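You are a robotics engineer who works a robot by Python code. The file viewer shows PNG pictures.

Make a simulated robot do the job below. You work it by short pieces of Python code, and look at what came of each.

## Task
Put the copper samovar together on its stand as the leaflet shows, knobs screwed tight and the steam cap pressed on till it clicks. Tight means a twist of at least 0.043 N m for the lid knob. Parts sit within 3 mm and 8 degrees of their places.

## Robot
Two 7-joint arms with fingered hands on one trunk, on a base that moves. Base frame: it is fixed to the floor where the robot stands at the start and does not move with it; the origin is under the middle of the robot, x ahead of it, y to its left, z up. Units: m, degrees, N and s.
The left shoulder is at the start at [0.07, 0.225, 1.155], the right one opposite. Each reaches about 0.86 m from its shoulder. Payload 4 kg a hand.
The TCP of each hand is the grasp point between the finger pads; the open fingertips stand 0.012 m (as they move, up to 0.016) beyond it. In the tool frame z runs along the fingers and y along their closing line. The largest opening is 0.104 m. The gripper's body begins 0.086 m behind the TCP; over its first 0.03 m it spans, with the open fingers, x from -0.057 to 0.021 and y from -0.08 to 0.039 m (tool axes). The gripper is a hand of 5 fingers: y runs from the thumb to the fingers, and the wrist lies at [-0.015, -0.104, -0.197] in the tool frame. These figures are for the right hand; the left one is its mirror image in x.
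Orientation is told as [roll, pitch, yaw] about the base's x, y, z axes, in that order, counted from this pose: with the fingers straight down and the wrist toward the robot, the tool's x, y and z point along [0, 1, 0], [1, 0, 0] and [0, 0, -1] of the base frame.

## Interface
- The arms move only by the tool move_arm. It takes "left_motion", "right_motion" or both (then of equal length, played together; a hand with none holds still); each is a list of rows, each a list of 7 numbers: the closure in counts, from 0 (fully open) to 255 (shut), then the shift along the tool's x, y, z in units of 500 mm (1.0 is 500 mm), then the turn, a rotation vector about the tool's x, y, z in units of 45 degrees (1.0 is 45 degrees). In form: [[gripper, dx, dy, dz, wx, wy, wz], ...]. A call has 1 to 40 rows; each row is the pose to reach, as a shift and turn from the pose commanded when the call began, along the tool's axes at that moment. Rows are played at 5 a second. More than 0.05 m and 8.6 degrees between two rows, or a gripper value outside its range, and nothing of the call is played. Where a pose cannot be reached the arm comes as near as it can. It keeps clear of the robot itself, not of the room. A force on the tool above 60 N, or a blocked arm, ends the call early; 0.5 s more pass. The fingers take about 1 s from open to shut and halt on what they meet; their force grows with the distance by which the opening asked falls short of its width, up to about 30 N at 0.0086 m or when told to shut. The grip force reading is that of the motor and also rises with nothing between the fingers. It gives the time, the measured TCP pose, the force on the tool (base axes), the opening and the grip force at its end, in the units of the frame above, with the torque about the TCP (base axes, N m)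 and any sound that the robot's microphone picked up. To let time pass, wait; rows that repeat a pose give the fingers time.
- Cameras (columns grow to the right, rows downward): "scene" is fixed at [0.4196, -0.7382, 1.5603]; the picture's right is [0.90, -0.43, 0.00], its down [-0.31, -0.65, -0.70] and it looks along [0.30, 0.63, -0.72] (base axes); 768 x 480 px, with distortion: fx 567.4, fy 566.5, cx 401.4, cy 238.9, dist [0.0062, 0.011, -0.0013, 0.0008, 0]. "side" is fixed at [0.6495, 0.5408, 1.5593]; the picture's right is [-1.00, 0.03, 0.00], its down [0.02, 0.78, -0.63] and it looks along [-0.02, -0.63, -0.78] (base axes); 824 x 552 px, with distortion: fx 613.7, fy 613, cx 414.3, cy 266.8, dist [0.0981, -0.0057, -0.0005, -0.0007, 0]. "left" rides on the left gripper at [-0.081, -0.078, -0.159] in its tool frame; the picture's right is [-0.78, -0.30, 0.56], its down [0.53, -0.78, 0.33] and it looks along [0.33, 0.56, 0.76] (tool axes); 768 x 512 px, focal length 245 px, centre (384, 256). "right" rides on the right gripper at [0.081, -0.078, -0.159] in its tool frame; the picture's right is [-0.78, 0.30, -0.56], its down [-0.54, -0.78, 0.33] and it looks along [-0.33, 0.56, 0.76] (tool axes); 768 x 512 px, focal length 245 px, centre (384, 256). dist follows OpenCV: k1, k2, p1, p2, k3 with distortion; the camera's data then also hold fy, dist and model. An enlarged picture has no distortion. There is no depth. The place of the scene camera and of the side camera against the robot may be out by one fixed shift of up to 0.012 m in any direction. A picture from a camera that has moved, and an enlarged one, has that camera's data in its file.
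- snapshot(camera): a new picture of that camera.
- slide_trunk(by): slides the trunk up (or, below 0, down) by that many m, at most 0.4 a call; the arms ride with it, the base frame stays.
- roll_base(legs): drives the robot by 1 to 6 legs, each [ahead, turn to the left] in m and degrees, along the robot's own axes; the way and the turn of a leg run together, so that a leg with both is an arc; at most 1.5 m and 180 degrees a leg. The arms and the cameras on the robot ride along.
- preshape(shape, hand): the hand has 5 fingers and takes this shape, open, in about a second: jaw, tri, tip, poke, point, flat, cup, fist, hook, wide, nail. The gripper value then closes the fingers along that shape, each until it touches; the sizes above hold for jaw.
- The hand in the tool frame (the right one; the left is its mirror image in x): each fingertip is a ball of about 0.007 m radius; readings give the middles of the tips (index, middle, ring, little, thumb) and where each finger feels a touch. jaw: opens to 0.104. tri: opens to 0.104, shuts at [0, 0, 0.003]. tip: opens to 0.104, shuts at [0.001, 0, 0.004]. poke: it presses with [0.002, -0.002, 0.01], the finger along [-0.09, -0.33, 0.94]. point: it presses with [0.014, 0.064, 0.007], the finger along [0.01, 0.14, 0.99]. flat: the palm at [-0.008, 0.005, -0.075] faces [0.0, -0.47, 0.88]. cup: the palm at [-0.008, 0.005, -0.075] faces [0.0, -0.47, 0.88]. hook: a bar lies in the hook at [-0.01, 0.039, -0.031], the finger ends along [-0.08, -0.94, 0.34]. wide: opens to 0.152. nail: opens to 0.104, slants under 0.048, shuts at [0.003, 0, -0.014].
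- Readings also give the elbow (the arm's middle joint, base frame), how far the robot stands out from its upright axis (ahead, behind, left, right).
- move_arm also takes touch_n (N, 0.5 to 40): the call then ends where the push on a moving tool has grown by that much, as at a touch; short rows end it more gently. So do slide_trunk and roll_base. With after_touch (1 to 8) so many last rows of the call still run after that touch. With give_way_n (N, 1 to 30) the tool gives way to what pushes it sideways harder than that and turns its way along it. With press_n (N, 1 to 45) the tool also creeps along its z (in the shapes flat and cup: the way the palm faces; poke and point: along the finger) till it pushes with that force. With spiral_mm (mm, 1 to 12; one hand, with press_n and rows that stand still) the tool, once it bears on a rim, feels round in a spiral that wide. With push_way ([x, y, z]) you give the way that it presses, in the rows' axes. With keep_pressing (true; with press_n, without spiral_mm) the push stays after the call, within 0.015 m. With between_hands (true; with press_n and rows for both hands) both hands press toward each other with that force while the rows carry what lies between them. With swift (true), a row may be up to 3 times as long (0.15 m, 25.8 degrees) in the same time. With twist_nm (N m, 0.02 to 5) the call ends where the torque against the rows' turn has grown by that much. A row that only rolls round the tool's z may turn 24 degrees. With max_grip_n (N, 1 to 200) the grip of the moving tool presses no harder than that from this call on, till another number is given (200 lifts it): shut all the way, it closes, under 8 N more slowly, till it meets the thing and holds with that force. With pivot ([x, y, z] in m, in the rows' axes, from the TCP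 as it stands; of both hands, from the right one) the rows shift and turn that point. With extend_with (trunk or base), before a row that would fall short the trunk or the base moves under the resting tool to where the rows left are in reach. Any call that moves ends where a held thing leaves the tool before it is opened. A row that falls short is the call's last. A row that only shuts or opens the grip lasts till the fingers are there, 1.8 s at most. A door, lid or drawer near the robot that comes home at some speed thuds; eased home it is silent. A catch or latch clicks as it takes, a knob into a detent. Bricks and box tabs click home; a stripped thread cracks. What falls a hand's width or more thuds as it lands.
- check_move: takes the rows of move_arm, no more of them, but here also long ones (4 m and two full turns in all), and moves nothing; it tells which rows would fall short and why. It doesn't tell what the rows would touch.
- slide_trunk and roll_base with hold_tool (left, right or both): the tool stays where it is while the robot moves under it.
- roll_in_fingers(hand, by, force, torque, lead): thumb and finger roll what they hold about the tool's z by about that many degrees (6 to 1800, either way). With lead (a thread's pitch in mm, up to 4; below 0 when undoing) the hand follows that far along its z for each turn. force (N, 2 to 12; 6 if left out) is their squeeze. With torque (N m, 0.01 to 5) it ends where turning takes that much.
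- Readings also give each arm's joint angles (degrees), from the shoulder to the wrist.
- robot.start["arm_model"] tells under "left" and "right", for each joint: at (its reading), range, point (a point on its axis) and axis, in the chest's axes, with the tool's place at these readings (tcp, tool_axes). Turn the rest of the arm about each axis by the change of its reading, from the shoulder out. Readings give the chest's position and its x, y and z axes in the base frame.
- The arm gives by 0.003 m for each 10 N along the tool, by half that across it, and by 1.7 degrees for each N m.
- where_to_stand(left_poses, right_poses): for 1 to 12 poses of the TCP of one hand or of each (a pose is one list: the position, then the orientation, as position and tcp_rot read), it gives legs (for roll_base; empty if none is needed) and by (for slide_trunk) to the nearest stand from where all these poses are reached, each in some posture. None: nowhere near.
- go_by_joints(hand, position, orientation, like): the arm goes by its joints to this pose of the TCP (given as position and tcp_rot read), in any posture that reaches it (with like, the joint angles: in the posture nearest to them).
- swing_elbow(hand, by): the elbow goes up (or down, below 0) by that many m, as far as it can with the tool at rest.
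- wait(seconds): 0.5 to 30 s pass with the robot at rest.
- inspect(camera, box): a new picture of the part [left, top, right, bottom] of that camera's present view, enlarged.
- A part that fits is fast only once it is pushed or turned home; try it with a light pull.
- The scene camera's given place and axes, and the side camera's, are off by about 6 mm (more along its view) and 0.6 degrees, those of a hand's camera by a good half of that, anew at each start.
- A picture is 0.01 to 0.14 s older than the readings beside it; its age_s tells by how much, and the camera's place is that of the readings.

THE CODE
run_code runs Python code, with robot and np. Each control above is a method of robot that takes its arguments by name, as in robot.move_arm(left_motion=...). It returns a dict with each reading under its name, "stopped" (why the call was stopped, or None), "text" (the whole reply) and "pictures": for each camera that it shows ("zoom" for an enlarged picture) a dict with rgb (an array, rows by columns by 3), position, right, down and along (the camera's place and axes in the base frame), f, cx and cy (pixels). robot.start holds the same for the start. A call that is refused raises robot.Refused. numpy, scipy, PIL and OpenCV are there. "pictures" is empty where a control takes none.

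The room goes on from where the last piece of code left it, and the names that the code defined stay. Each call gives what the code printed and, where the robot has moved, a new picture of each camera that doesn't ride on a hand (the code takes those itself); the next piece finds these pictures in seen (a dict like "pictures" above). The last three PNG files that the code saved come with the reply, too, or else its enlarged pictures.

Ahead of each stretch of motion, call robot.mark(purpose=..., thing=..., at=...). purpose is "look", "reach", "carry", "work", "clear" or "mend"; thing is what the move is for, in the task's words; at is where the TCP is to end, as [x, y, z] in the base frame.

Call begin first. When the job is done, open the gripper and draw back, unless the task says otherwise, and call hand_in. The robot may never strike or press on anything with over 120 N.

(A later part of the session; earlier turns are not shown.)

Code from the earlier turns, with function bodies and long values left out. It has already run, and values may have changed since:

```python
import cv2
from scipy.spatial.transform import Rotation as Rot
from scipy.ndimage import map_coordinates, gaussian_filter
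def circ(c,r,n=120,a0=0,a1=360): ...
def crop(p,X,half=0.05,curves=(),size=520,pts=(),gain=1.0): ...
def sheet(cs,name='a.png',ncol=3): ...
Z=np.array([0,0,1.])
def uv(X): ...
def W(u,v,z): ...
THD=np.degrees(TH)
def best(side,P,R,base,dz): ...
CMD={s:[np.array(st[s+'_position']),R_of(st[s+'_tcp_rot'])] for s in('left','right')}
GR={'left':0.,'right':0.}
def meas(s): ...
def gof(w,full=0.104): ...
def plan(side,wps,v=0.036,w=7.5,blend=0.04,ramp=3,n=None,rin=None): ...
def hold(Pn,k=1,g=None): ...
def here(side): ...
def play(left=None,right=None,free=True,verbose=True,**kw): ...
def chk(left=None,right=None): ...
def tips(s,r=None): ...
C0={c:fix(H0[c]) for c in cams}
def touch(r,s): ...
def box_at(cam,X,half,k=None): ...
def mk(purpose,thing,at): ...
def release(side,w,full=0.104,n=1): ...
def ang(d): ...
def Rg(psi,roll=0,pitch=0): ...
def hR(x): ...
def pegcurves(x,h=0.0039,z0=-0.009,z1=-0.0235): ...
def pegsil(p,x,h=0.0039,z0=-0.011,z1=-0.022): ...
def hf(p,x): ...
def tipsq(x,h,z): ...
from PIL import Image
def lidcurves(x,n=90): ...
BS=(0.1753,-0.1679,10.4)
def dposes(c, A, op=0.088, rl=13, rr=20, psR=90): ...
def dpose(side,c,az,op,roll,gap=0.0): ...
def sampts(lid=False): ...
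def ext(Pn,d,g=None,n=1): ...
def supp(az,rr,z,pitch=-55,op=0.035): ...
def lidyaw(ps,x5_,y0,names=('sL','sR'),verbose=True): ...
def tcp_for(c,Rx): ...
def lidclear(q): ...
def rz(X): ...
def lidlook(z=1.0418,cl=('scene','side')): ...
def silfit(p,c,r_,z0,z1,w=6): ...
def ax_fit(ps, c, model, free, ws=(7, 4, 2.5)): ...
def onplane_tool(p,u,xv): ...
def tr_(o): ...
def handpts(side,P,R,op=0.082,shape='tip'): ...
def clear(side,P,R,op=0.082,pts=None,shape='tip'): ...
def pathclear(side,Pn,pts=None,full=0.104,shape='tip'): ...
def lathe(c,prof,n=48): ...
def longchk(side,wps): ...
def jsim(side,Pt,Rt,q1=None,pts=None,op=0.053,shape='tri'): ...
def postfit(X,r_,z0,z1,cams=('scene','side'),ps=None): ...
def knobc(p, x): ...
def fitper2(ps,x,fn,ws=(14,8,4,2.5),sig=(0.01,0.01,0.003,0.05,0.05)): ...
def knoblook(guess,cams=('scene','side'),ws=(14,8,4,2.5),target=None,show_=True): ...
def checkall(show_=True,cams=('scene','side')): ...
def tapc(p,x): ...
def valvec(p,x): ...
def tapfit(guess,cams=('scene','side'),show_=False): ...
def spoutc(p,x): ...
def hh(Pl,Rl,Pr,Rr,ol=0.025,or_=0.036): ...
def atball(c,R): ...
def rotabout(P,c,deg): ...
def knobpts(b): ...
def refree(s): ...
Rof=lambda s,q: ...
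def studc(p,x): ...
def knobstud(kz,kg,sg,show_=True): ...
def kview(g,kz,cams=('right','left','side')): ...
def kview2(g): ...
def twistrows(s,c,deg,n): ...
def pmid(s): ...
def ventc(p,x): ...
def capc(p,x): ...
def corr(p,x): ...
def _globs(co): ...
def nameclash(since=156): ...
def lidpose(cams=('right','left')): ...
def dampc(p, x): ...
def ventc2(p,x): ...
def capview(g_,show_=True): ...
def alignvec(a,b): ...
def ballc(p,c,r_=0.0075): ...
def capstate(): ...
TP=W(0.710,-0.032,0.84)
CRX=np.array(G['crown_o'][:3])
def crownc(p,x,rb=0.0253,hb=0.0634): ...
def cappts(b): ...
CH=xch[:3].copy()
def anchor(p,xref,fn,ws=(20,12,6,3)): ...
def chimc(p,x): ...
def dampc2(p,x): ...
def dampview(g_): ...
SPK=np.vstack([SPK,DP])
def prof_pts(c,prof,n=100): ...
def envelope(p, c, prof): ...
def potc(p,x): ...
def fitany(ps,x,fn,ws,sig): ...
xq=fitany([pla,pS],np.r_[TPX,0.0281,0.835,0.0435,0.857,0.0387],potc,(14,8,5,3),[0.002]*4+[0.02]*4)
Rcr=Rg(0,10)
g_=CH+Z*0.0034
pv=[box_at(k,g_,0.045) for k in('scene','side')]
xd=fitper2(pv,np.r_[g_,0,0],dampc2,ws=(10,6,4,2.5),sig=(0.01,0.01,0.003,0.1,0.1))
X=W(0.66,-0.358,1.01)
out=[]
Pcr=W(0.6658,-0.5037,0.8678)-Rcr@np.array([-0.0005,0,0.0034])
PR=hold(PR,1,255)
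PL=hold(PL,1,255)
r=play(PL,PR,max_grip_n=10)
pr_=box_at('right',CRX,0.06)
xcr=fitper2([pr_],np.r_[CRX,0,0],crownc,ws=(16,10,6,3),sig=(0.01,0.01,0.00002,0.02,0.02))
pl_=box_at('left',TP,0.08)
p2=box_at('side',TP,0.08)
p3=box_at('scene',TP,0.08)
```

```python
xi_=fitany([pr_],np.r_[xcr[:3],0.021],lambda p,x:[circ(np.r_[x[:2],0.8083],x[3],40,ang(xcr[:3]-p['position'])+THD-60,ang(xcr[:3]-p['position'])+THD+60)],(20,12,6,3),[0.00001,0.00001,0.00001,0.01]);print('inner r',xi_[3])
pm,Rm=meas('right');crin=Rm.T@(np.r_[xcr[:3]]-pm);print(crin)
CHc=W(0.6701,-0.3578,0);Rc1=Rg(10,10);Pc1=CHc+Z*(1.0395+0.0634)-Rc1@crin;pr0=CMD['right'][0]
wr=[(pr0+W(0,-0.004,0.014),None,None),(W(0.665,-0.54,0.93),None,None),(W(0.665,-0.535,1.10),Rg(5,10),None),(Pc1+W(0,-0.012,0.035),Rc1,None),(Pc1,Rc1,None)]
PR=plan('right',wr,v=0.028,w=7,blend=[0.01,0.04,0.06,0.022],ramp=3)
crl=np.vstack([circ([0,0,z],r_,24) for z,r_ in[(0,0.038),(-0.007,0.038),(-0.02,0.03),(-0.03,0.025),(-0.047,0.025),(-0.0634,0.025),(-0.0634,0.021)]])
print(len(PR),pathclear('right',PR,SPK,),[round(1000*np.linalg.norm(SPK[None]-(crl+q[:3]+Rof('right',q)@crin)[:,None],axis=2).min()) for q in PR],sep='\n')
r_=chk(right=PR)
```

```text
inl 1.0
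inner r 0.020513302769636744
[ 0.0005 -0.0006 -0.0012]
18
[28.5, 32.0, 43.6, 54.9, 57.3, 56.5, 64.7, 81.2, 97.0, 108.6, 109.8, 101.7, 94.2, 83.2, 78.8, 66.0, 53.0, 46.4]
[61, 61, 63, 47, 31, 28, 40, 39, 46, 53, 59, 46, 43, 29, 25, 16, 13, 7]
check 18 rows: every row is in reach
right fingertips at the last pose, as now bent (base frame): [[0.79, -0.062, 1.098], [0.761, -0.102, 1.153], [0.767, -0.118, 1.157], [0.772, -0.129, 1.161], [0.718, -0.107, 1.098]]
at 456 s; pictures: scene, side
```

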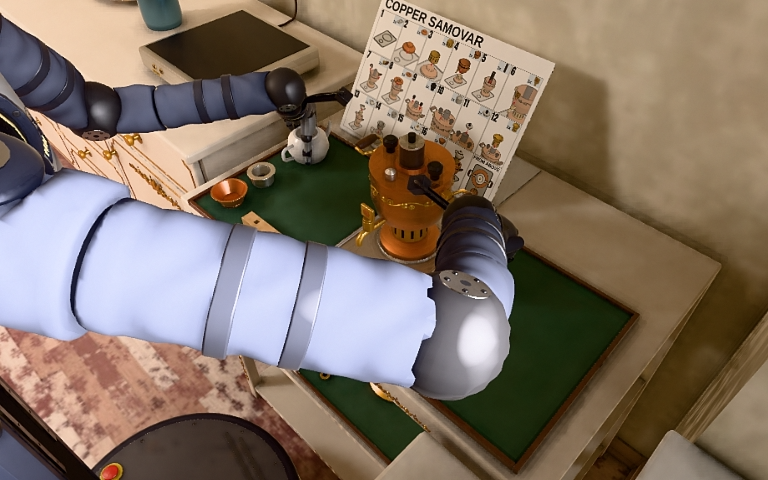

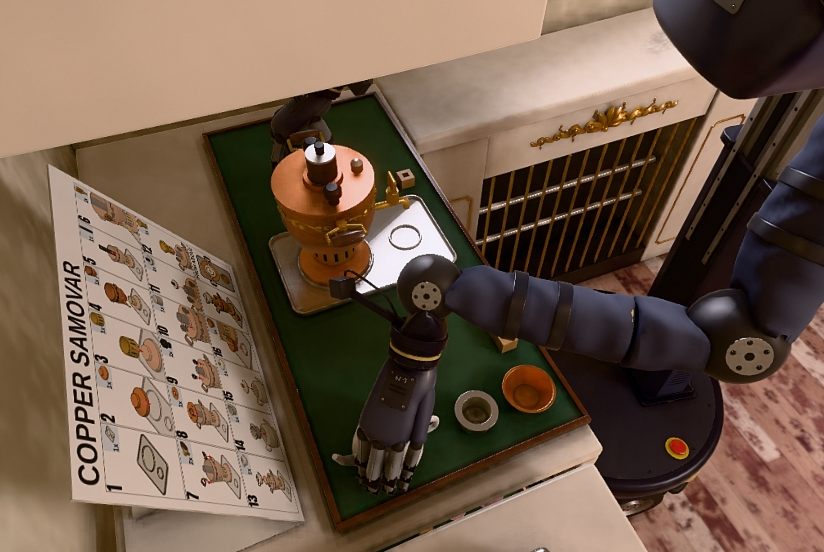

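```python
mk('carry','crown',Pc1-Z*0.044)
r=play(right=PR);touch(r,'right');touch(r,'left')
def collarc(p,x):
    a=np.degrees(np.arctan2(p['position'][1]-x[1],p['position'][0]-x[0]))
    return [circ(x[:3],0.026,50,a-80,a+80),circ(x[:3]-Z*0.0079,0.0701,90,a-80,a+80)]
LIDC=W(0.6707,-0.3581,0.9955)
def crownview(g_,cams=('side','right','scene')):
    pv=[box_at(k,g_-Z*0.05,0.085) for k in cams]
    pv[1]=anchor(pv[1],np.r_[LIDC,0,0],collarc,ws=(12,6,3))
    x=fitper2(pv[:2],np.r_[g_,0,0],crownc,ws=(16,10,6,4,2.5),sig=(0.01,0.01,0.003,0.1,0.1))
    Rx=Rot.from_rotvec([x[3],x[4],0]).as_matrix();b=x[:3]+Rx@np.array([0,0,-0.0634]);print('bottom',uv(b).round(4),'off',(uv(b-CHc)*1000).round(1)[:2])
    sheet([crop(p,g_-Z*0.045,0.07,crownc(p,x)+collarc(p,np.r_[LIDC,0,0]),size=760,gain=1.7) for p in pv[:2]],'a.png',2);return x,pv
pm,Rm=meas('right');xcr,pv=crownview(pm+Rm@crin)
```

```text
right meas-target mm(uvz) [ 0.9 -0.5  0.3] deg [ 0.02 -0.1  -0.3 ]
t 459.8 stopped: None
  right uv [ 0.6717 -0.3584  1.102 ] rot [10.0, -0.1, 31.4] F [-0.5, -0.7, -0.4] T [0.02, 0.02, 0.02] open 0.0731 gf 9.7 q [95.9, 30.8, -99.9, 97.3, 69.7, -51.4, 57.9] elb [ 0.38 -0.66  1.33]
  >> ["right joints allow a turn about the tool's z of: [140.0, -130.0]"]
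   right_fingertips: [[-0.0005, 0.0427, 0.0045], [-0.008, -0.0021, -0.0584], [-0.0254, -0.0039, -0.0655], [-0.0368, -0.0063, -0.0709], [0.0003, -0.043, 0.0028]]
   right_touch: [[0.0008, 0.0377, 0.0041], -, -, -, [-0.0001, -0.0384, 0.0029]]
   left_fingertips: [[-0.0046, 0.0505, 0.0052], [0.0118, 0.0483, 0.0041], [0.0274, 0.0462, -0.0003], [0.0423, 0.047, -0.0136], [0.0001, -0.0463, 0.0038]]
   left_touch: [[-0.0071, 0.0397, -0.0195], [0.0116, 0.0439, 0.0015], -, -, [-0.0005, -0.0415, 0.0022]]
fit [ 0.6714 -0.3586  0.9955] tilt [0. 0.] inl 0.89
fit [ 0.6707 -0.3584  1.102 ] tilt [ 0.1 -0.4] inl 0.76
bottom [ 0.6712 -0.3583  1.0386] off [ 1.1 -0.5]
at 460 s; pictures: scene, side, a.png
```

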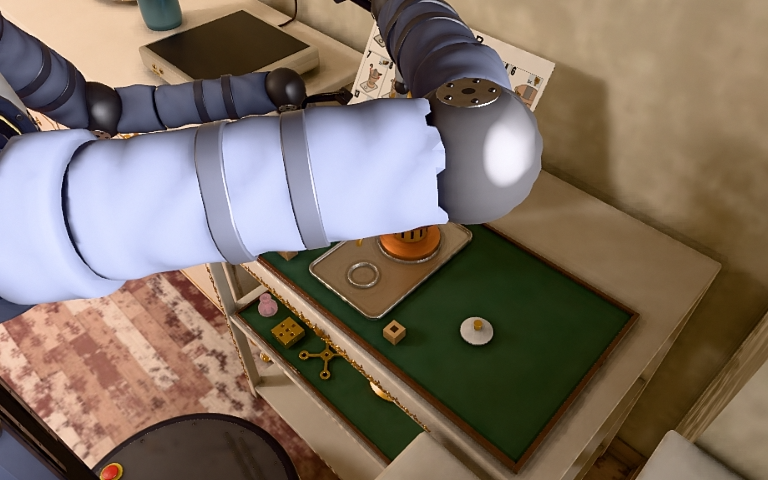

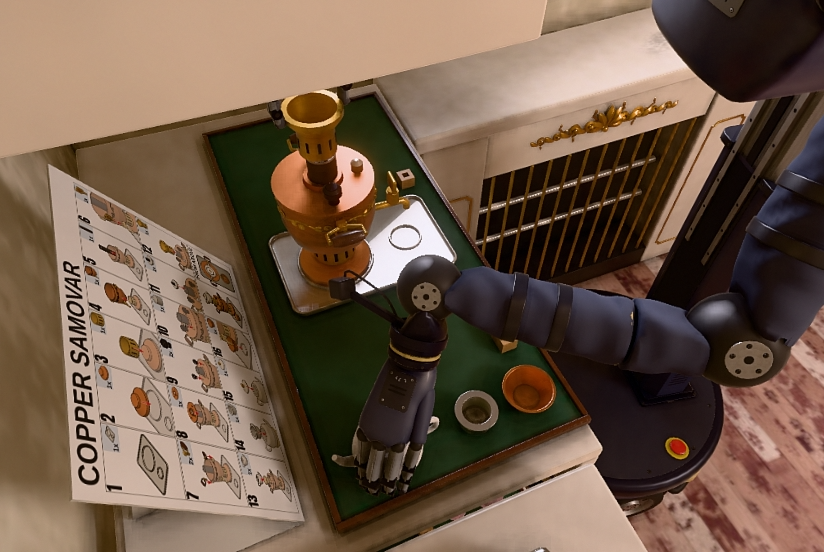

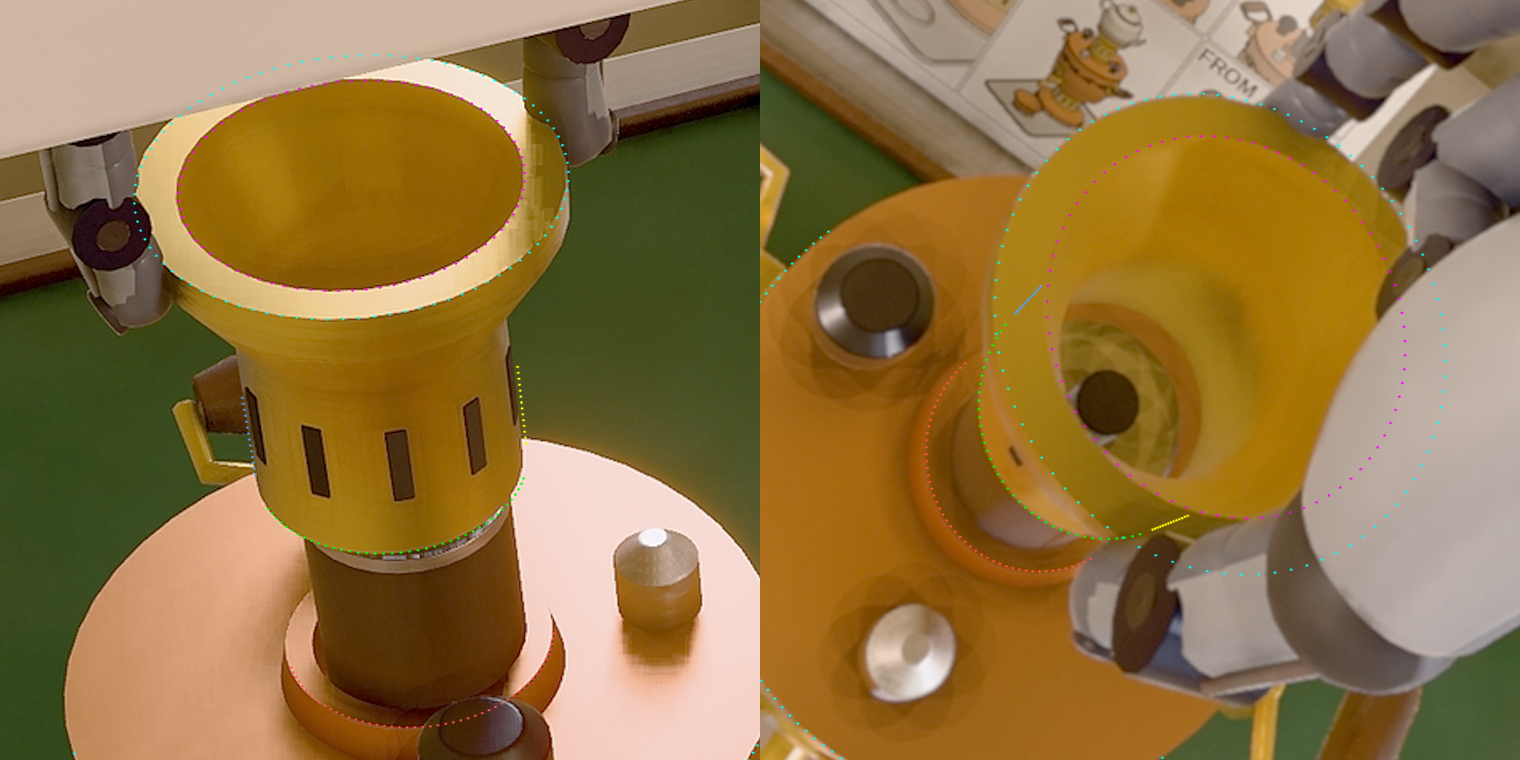

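```python
CHc=W(0.6699,-0.3578,0)
P=CMD['right'][0]+W(-0.0012,0.0005,-0.0036)
r=play(right=plan('right',[(P,None,None)],n=2,ramp=1))
xcr,pv=crownview(xcr[:3]+W(-0.0012,0.0005,-0.0036))
def inner(p,x):
    Rx=Rot.from_rotvec([x[3],x[4],0]).as_matrix();return [circ([0,0,-0.0634],0.0206,60)@Rx.T+x[:3],circ(CHc+Z*1.0328,0.0201,60),circ(CHc+Z*1.0455,0.0061,30)]
p1=box_at('side',CHc+Z*1.033,0.03);p2=box_at('right',CHc+Z*1.033,0.04);p2['position']=pv[1]['position']
sheet([crop(p1,CHc+Z*1.033,0.03,crownc(p1,xcr)[2:]+[circ(CHc+Z*1.0328,0.0201,60)],size=700,gain=1.8),crop(p2,CHc+Z*1.035,0.03,inner(p2,xcr),size=700,gain=1.8)],'b.png',2)
```

```text
right meas-target mm(uvz) [-0.8 -0.3 -0.3] deg [-0.09 -0.08  0.  ]
t 460.5 stopped: None
  right uv [ 0.6691 -0.358   1.0979] rot [9.9, -0.1, 31.6] F [-0.9, 0.5, -0.5] T [0.02, 0.01, 0.0] open 0.0731 gf 10.3 q [95.6, 31.0, -100.0, 97.8, 68.9, -51.3, 58.5] elb [ 0.38 -0.66  1.33]
  >> ["right joints allow a turn about the tool's z of: [140.0, -130.0]"]
fit [ 0.6701 -0.3583  0.9955] tilt [0. 0.] inl 0.95
fit [ 0.6688 -0.3576  1.0987] tilt [ 0.  -0.4] inl 0.82
bottom [ 0.6693 -0.3576  1.0353] off [-0.6  0.2]
at 461 s; pictures: scene, side, a.png, b.png
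```

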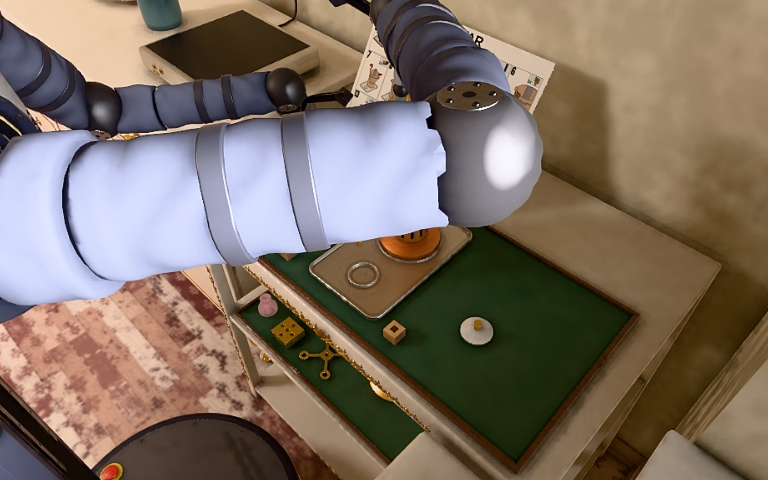

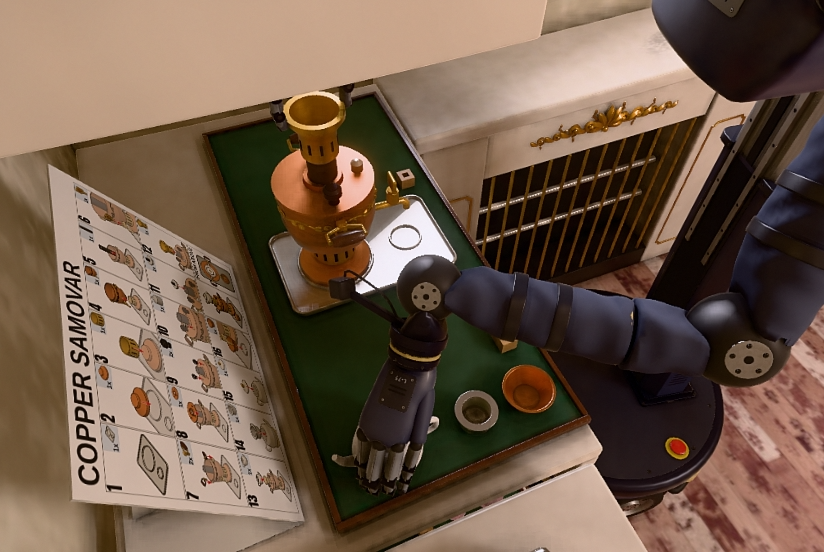

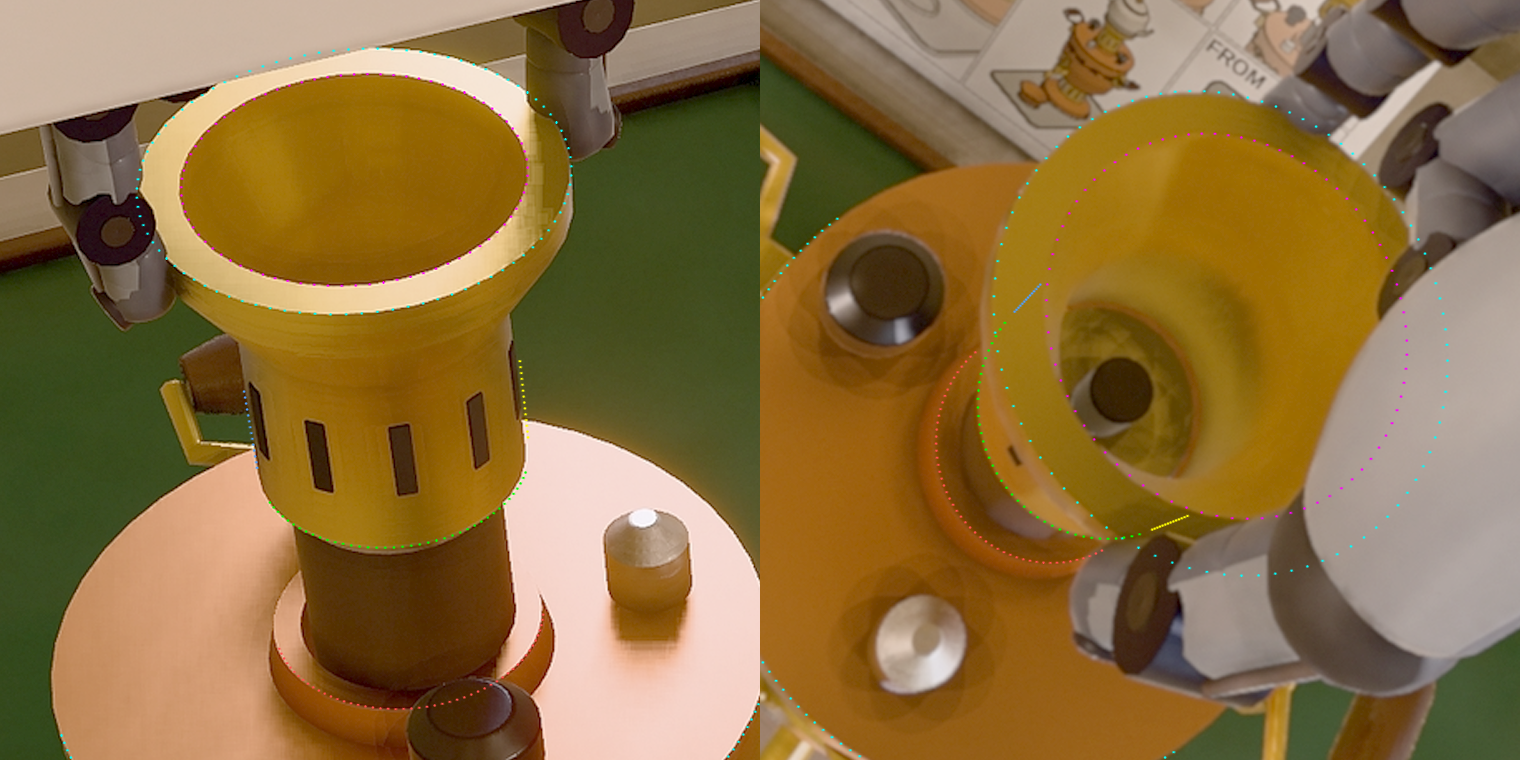

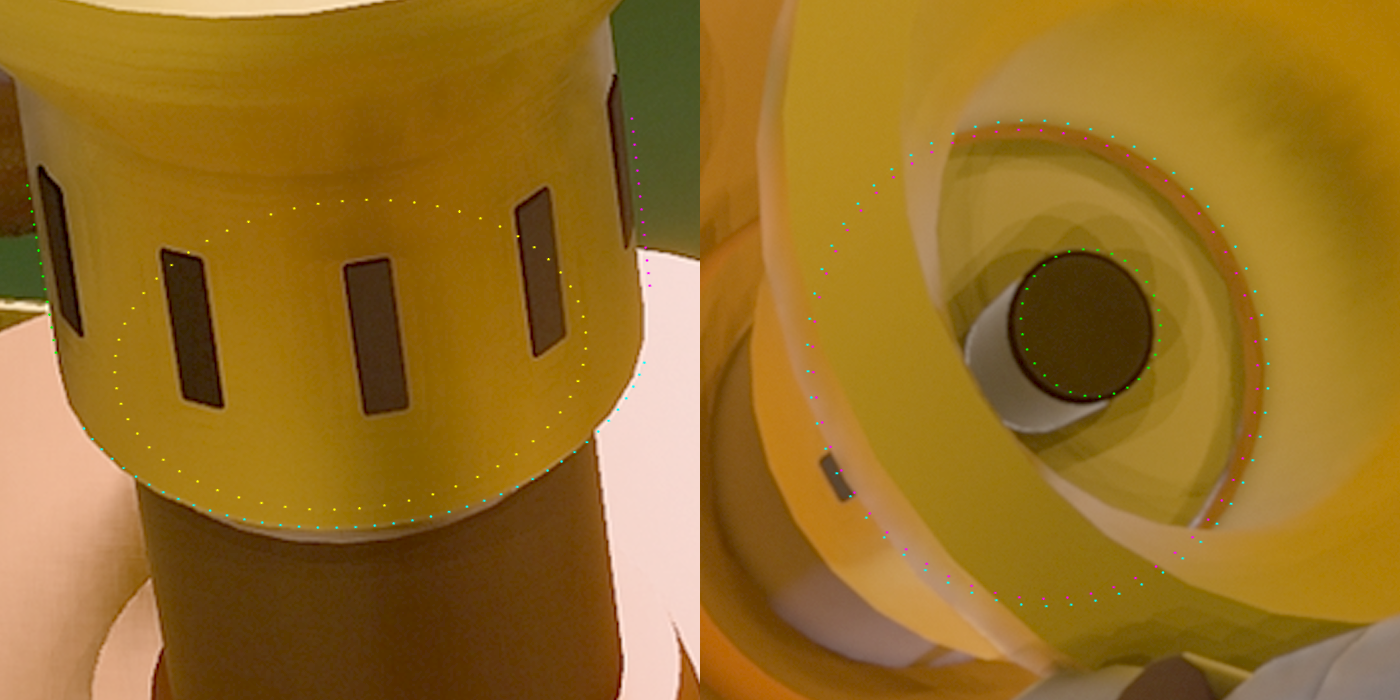

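```python
z0=meas('right')[0][2]
Pn=ext(here('right'),W(0.0002,0,-0.007),n=4);Pn=ext(Pn,W(0.0004,-0.0002,-0.027),n=7);Pn=ext(Pn,W(0,0,-0.009),n=6)[1:]
mk('carry','crown',CMD['right'][0]-Z*0.04)
r=play(right=Pn,touch_n=2);touch(r,'right')
dz=z0-meas('right')[0][2];print('down',round(dz*1000,1))
xcr,pv=crownview(xcr[:3]+W(0.0006,-0.0002,-dz))
```

```text
right meas-target mm(uvz) [0.1 0.7 3.5] deg [-0.16 -0.07 -0.3 ]
t 464.4 stopped: stopped in row 17 (right hand): the force on the tool changed by as much as was asked; the commanded pose now lies on the row's line, as far along as the tool got
  right uv [ 0.6703 -0.3573  1.0586] rot [9.8, -0.1, 31.3] F [-0.4, -0.6, 0.1] T [-0.05, 0.0, 0.0] open 0.073 gf 10.0 q [91.7, 30.4, -101.9, 96.8, 64.0, -48.2, 60.6] elb [ 0.38 -0.66  1.31]
  >> ["right joints allow a turn about the tool's z of: [150.0, -120.0]", "stopped in row 17 (right hand): the force on the tool changed by as much as was asked; the commanded pose now lies on the row's line, as far along as the tool got"]
   right_fingertips: [[-0.0005, 0.0427, 0.0045], [-0.008, -0.0021, -0.0584], [-0.0254, -0.0039, -0.0655], [-0.0368, -0.0063, -0.0709], [0.0003, -0.043, 0.0028]]
   right_touch: [[0.0001, 0.038, 0.0043], -, -, -, [-0.0005, -0.0378, 0.0021]]
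down 39.3
fit [ 0.6707 -0.3591  0.9955] tilt [0. 0.] inl 0.74
fit [ 0.6692 -0.3573  1.0594] tilt [ 0.2 -0.3] inl 0.84
bottom [ 0.6696 -0.3571  0.996 ] off [-0.3  0.7]
at 464 s; pictures: scene, side, a.png
```

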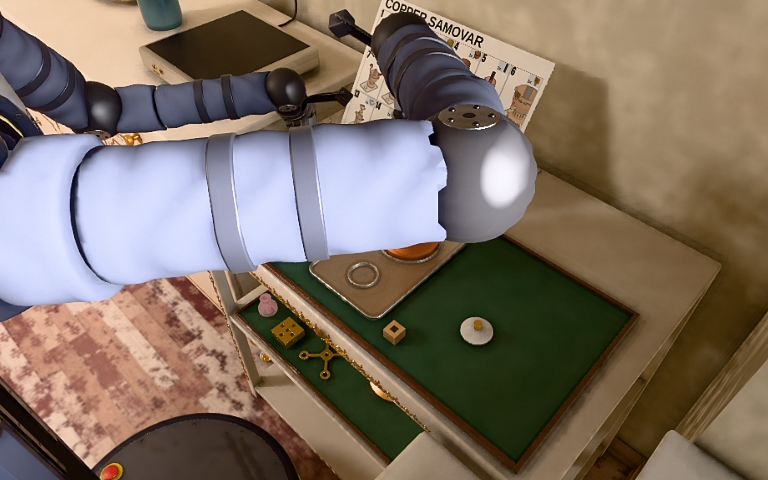

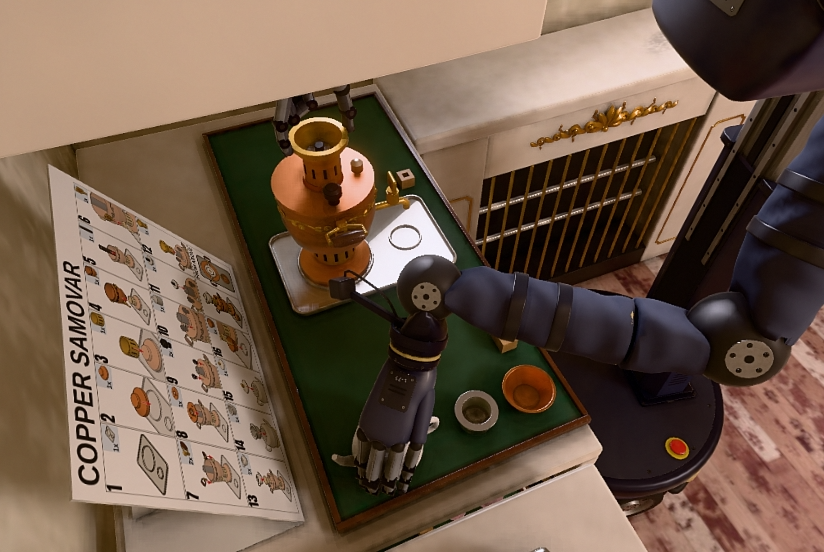

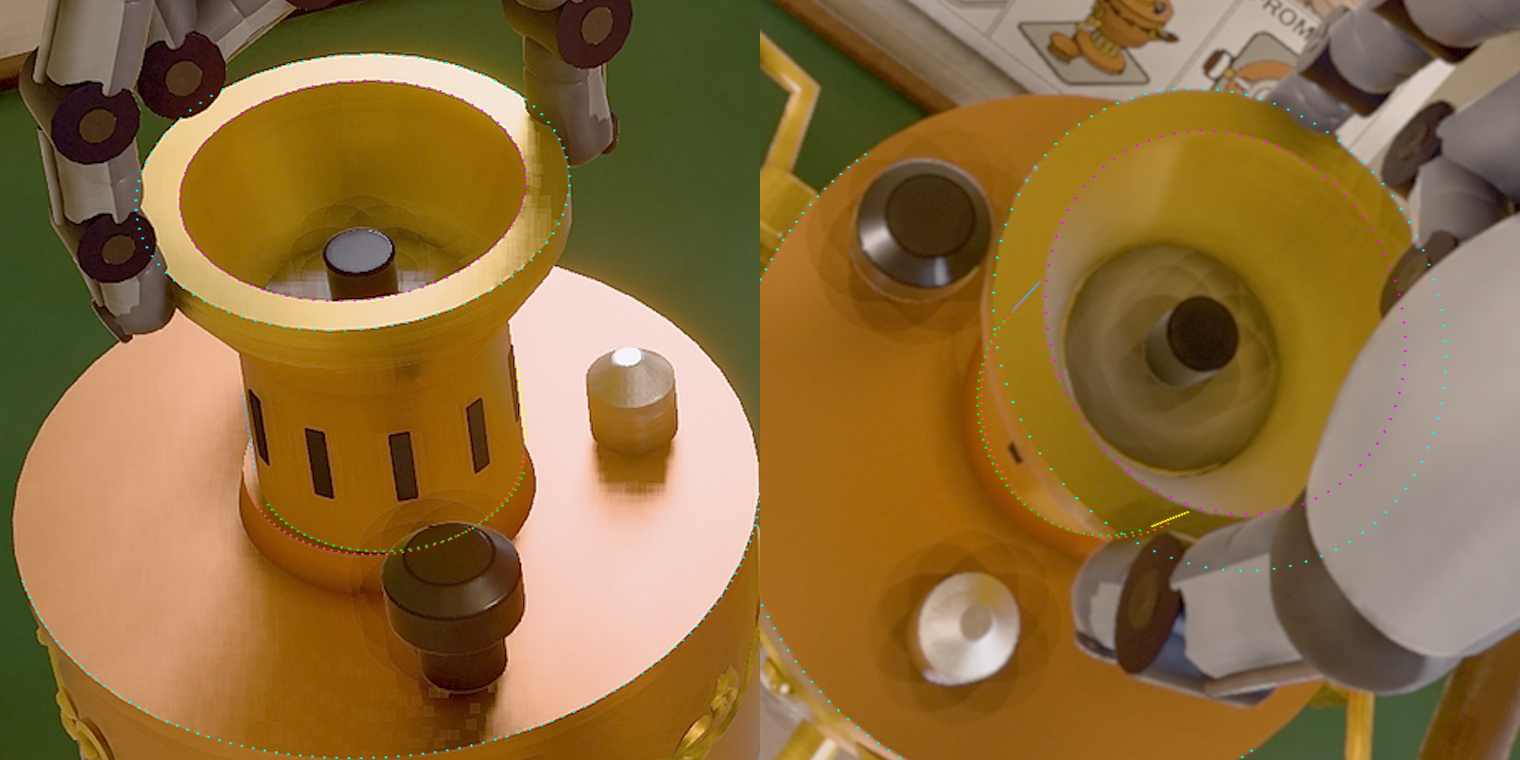

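```python
TL=W(0.5911,-0.5737,0.8169);STR=W(0.5893,-0.0286,0.8362);BW=W(0.5115,-0.030,0.8355)
cs=[crop(box_at('scene',TL,0.035),TL+Z*0.004,0.035,size=560,gain=1.3),crop(C0['side'],TL+Z*0.004,0.035,size=560,gain=1.6),crop(box_at('right',TL,0.04),TL,0.035,size=560,gain=1.3),
    crop(box_at('side',STR,0.04),STR-Z*0.01,0.04,size=560,gain=1.5),crop(C0['scene'],STR-Z*0.01,0.04,size=560,gain=1.5),crop(box_at('left',STR,0.045),STR-Z*0.01,0.04,size=560,gain=1.5)]
sheet(cs,'a.png',3)
CRT=np.r_[W(0.6694,-0.3573,0)[:2],1.0591]
SPK=np.vstack([SPK,crl+CRT])
Rl_=Rg(35);ctl=TL+Z*0.011
m,q,e=best('right',atball(ctl,Rl_),Rl_,BS,0.147);print(round(m),q.round(0),uv(e).round(2))
pr0=CMD['right'][0];g88=gof(0.089)
P0n=release('right',0.089,n=2);GRs=GR['right'];GR['right']=g88
wr=[(pr0+W(0,-0.002,0.028),None,None),(W(0.635,-0.51,1.085),Rg(18,6),gof(0.07)),(atball(ctl+Z*0.08,Rl_),Rl_,gof(0.028)),(atball(ctl+Z*0.024,Rl_),Rl_,gof(0.028))]
Pm=plan('right',wr,v=0.03,w=7,blend=[0.018,0.06,0.03]);GR['right']=GRs
PR=np.vstack([P0n,Pm]);print(len(PR),pathclear('right',PR,SPK));r_=chk(right=PR)
```

```text
63 [ 48.  51. -77.  81.  83. -32. -26.] [ 0.24 -0.73  1.16]
19 [6.2, 6.2, 6.4, 14.9, 18.7, 21.9, 35.3, 56.1, 77.4, 70.8, 59.2, 49.5, 51.8, 55.9, 65.9, 73.2, 76.7, 81.2, 83.4]
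check 19 rows: every row is in reach
right fingertips at the last pose, as now bent (base frame): [[0.785, -0.279, 0.85], [0.767, -0.32, 0.913], [0.781, -0.331, 0.92], [0.79, -0.34, 0.925], [0.738, -0.35, 0.851]]
at 464 s; pictures: scene, side, a.png
```

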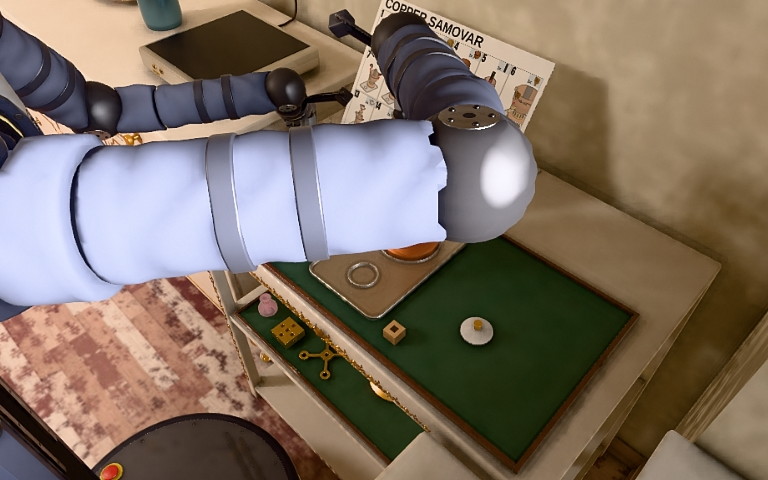

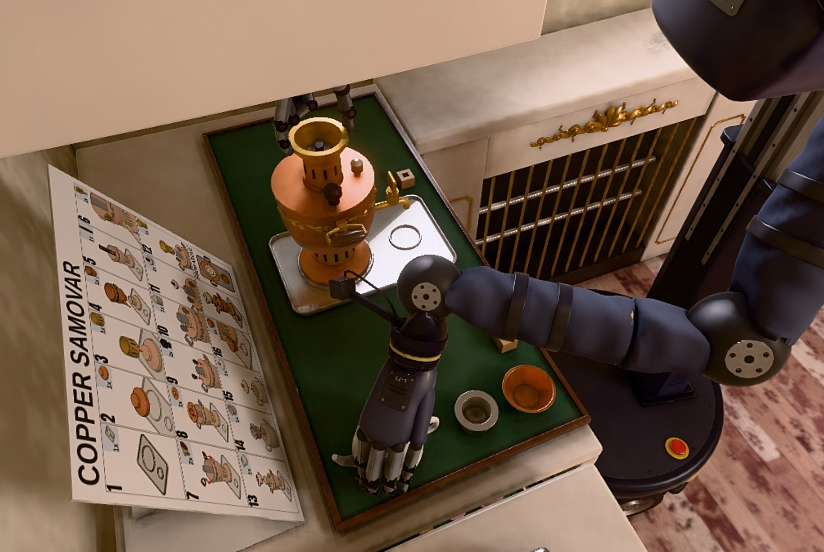

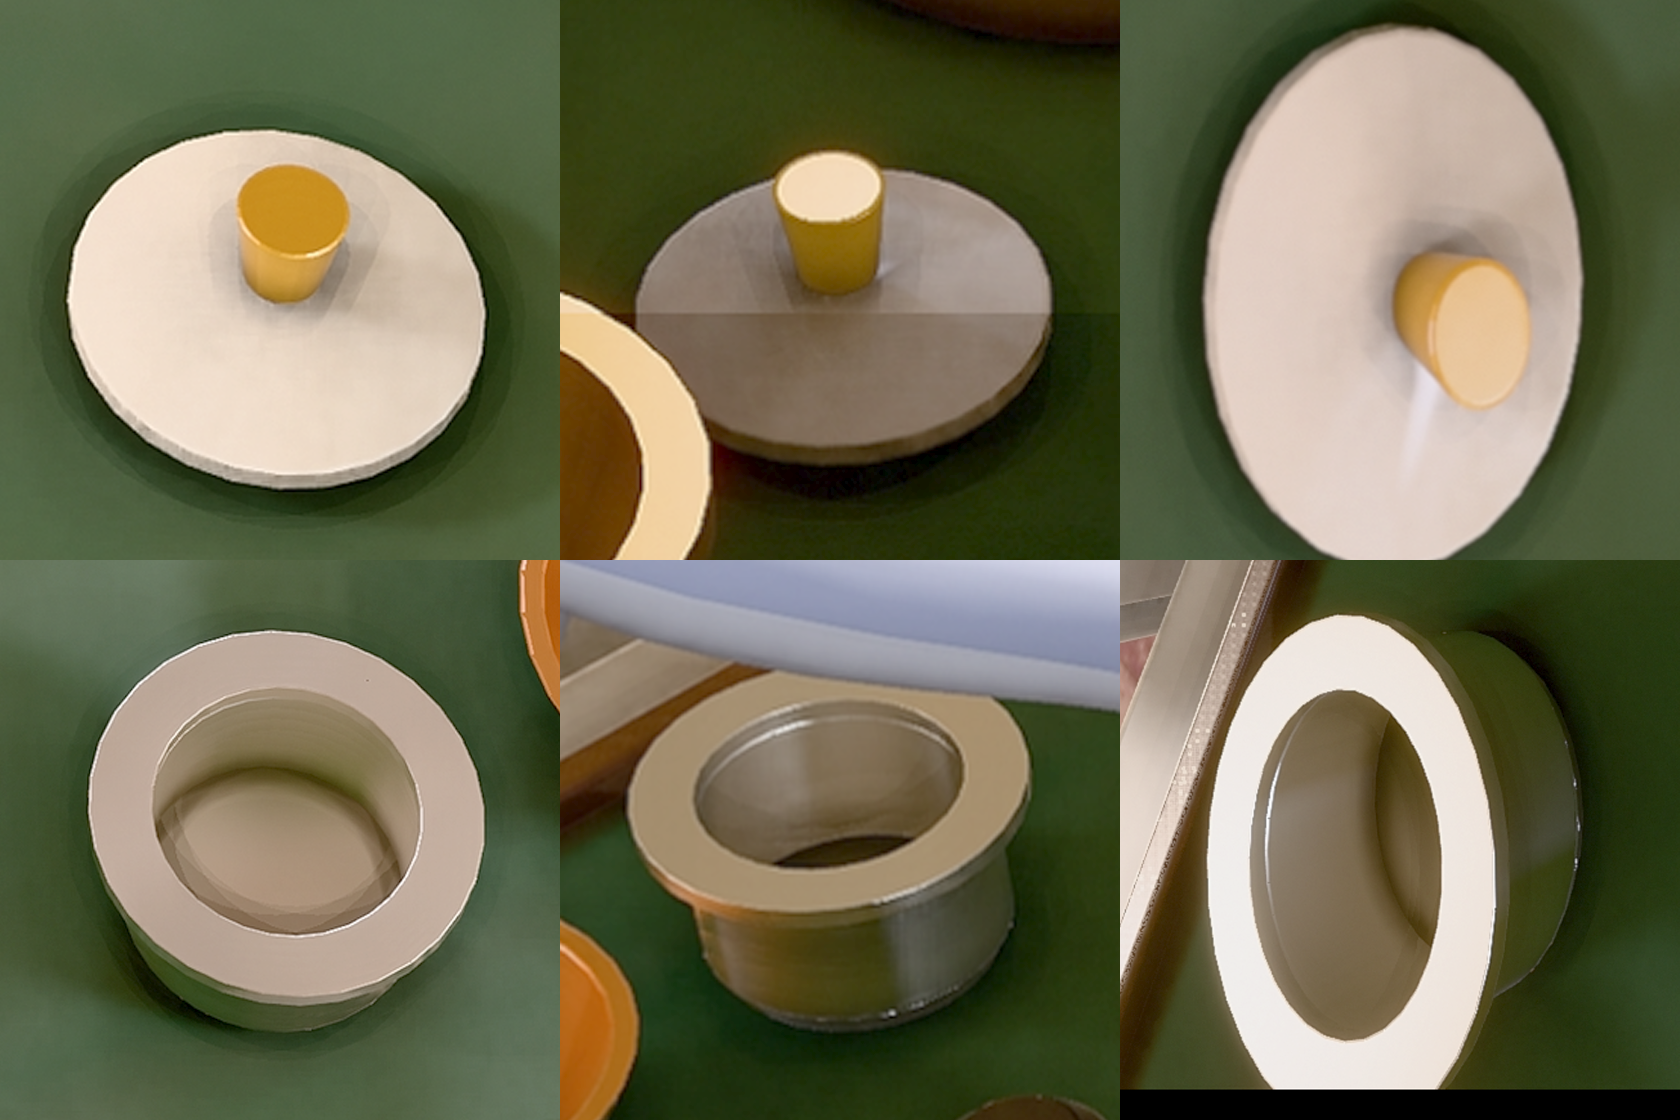

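```python
ctl=np.r_[TL[:2],0.830]
GRs=GR['right'];GR['right']=g88
wr=[(pr0+W(0,-0.002,0.028),None,None),(W(0.635,-0.51,1.085),Rg(18,6),gof(0.07)),(atball(ctl+Z*0.08,Rl_),Rl_,gof(0.028)),(atball(ctl+Z*0.022,Rl_),Rl_,gof(0.028))]
Pm=plan('right',wr,v=0.03,w=7,blend=[0.018,0.06,0.03]);GR['right']=GRs
PR=np.vstack([P0n,Pm])
PLm=plan('left',[(CMD['left'][0]+Z*0.02,None,None)],n=5,ramp=1,rin=2);PL=np.vstack([here('left')]*(len(PR)-5)+[PLm])
mk('clear','crown',PR[-1][:3])
r=play(PL,PR);touch(r,'left')
def potc2(p,x):   # x: centre of the top, tilt
    a=np.degrees(np.arctan2(p['position'][1]-x[1],p['position'][0]-x[0]));R=Rot.from_rotvec([x[3],x[4],0]).as_matrix()
    o=[circ([0,0,0],0.0229,60),circ([0,0,0],0.0277,60)]
    el=np.degrees(np.arctan2(p['position'][2]-x[2],np.hypot(*(p['position']-x[:3])[:2])))
    o+=[circ([0,0,-0.0341],0.0436,30,a+60,a+95),circ([0,0,-0.0341],0.0436,30,a-95,a-60),circ([0,0,-0.0104],0.039,20,a+105,a+140),circ([0,0,-0.0104],0.039,20,a-140,a-105)]
    return [P@R.T+x[:3] for P in o]
g_=xq[:3]+Z*0.02
pv=[box_at(k,g_-Z*0.03,0.08) for k in('scene','left','side')]
xt=fitper2(pv[:2],np.r_[g_,0,0],potc2,ws=(20,12,8,4,2.5),sig=(0.01,0.01,0.003,0.1,0.1))
sheet([crop(p,g_-Z*0.03,0.08,potc2(p,xt),size=620,gain=1.3) for p in pv],'a.png',3)
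pc_=[box_at(k,CRT-Z*0.03,0.07) for k in('scene','side')]
xcr=fitper2(pc_,np.r_[CRT,0,0],crownc,ws=(10,6,4,2.5),sig=(0.01,0.01,0.003,0.1,0.1))
sheet([crop(p,CRT-Z*0.035,0.08,crownc(p,xcr),size=700,gain=1.7) for p in pc_],'b.png',2)
```

```text
left meas-target mm(uvz) [ 0.4  1.1 -0.8] deg [ 0.14  0.03 -0.13]
right meas-target mm(uvz) [ 0.9  1.2 -2.9] deg [0.41 0.29 0.1 ]
t 469.4 stopped: None
  left uv [ 0.7125 -0.0338  0.8554] rot [0.3, -0.1, 66.4] F [-0.2, -1.2, -1.1] T [0.0, -0.02, -0.04] open 0.0861 gf 10.6 q [23.9, 24.0, -30.1, 86.5, -4.9, -90.6, 79.5] elb [0.38 0.08 1.03]
  right uv [ 0.592  -0.5725  0.8528] rot [0.5, 0.0, 56.8] F [-0.5, 0.0, 0.7] T [0.02, 0.03, 0.06] open 0.0249 gf 0.0 q [68.5, 51.8, -105.0, 83.0, 97.1, -21.6, -25.1] elb [ 0.27 -0.74  1.22]
  >> ["left joints allow a turn about the tool's z of: [180.0, -100.0]", "right joints allow a turn about the tool's z of: [0.0, 0.0]"]
   left_fingertips: [[-0.0068, 0.0507, 0.0049], [0.011, 0.0468, 0.0039], [0.0274, 0.0462, -0.0003], [0.0423, 0.047, -0.0136], [-0.0004, -0.0472, 0.0032]]
   left_touch: [[-0.0071, 0.0385, -0.0217], [0.0113, 0.043, 0.0021], -, -, [0.0, -0.0427, 0.0033]]
fit [ 0.7111 -0.0305  0.8866] tilt [-2.4  0.9] inl 0.63
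fit [ 0.6698 -0.3571  1.0595] tilt [-0.  0.] inl 0.94
at 469 s; pictures: scene, side, a.png, b.png
```

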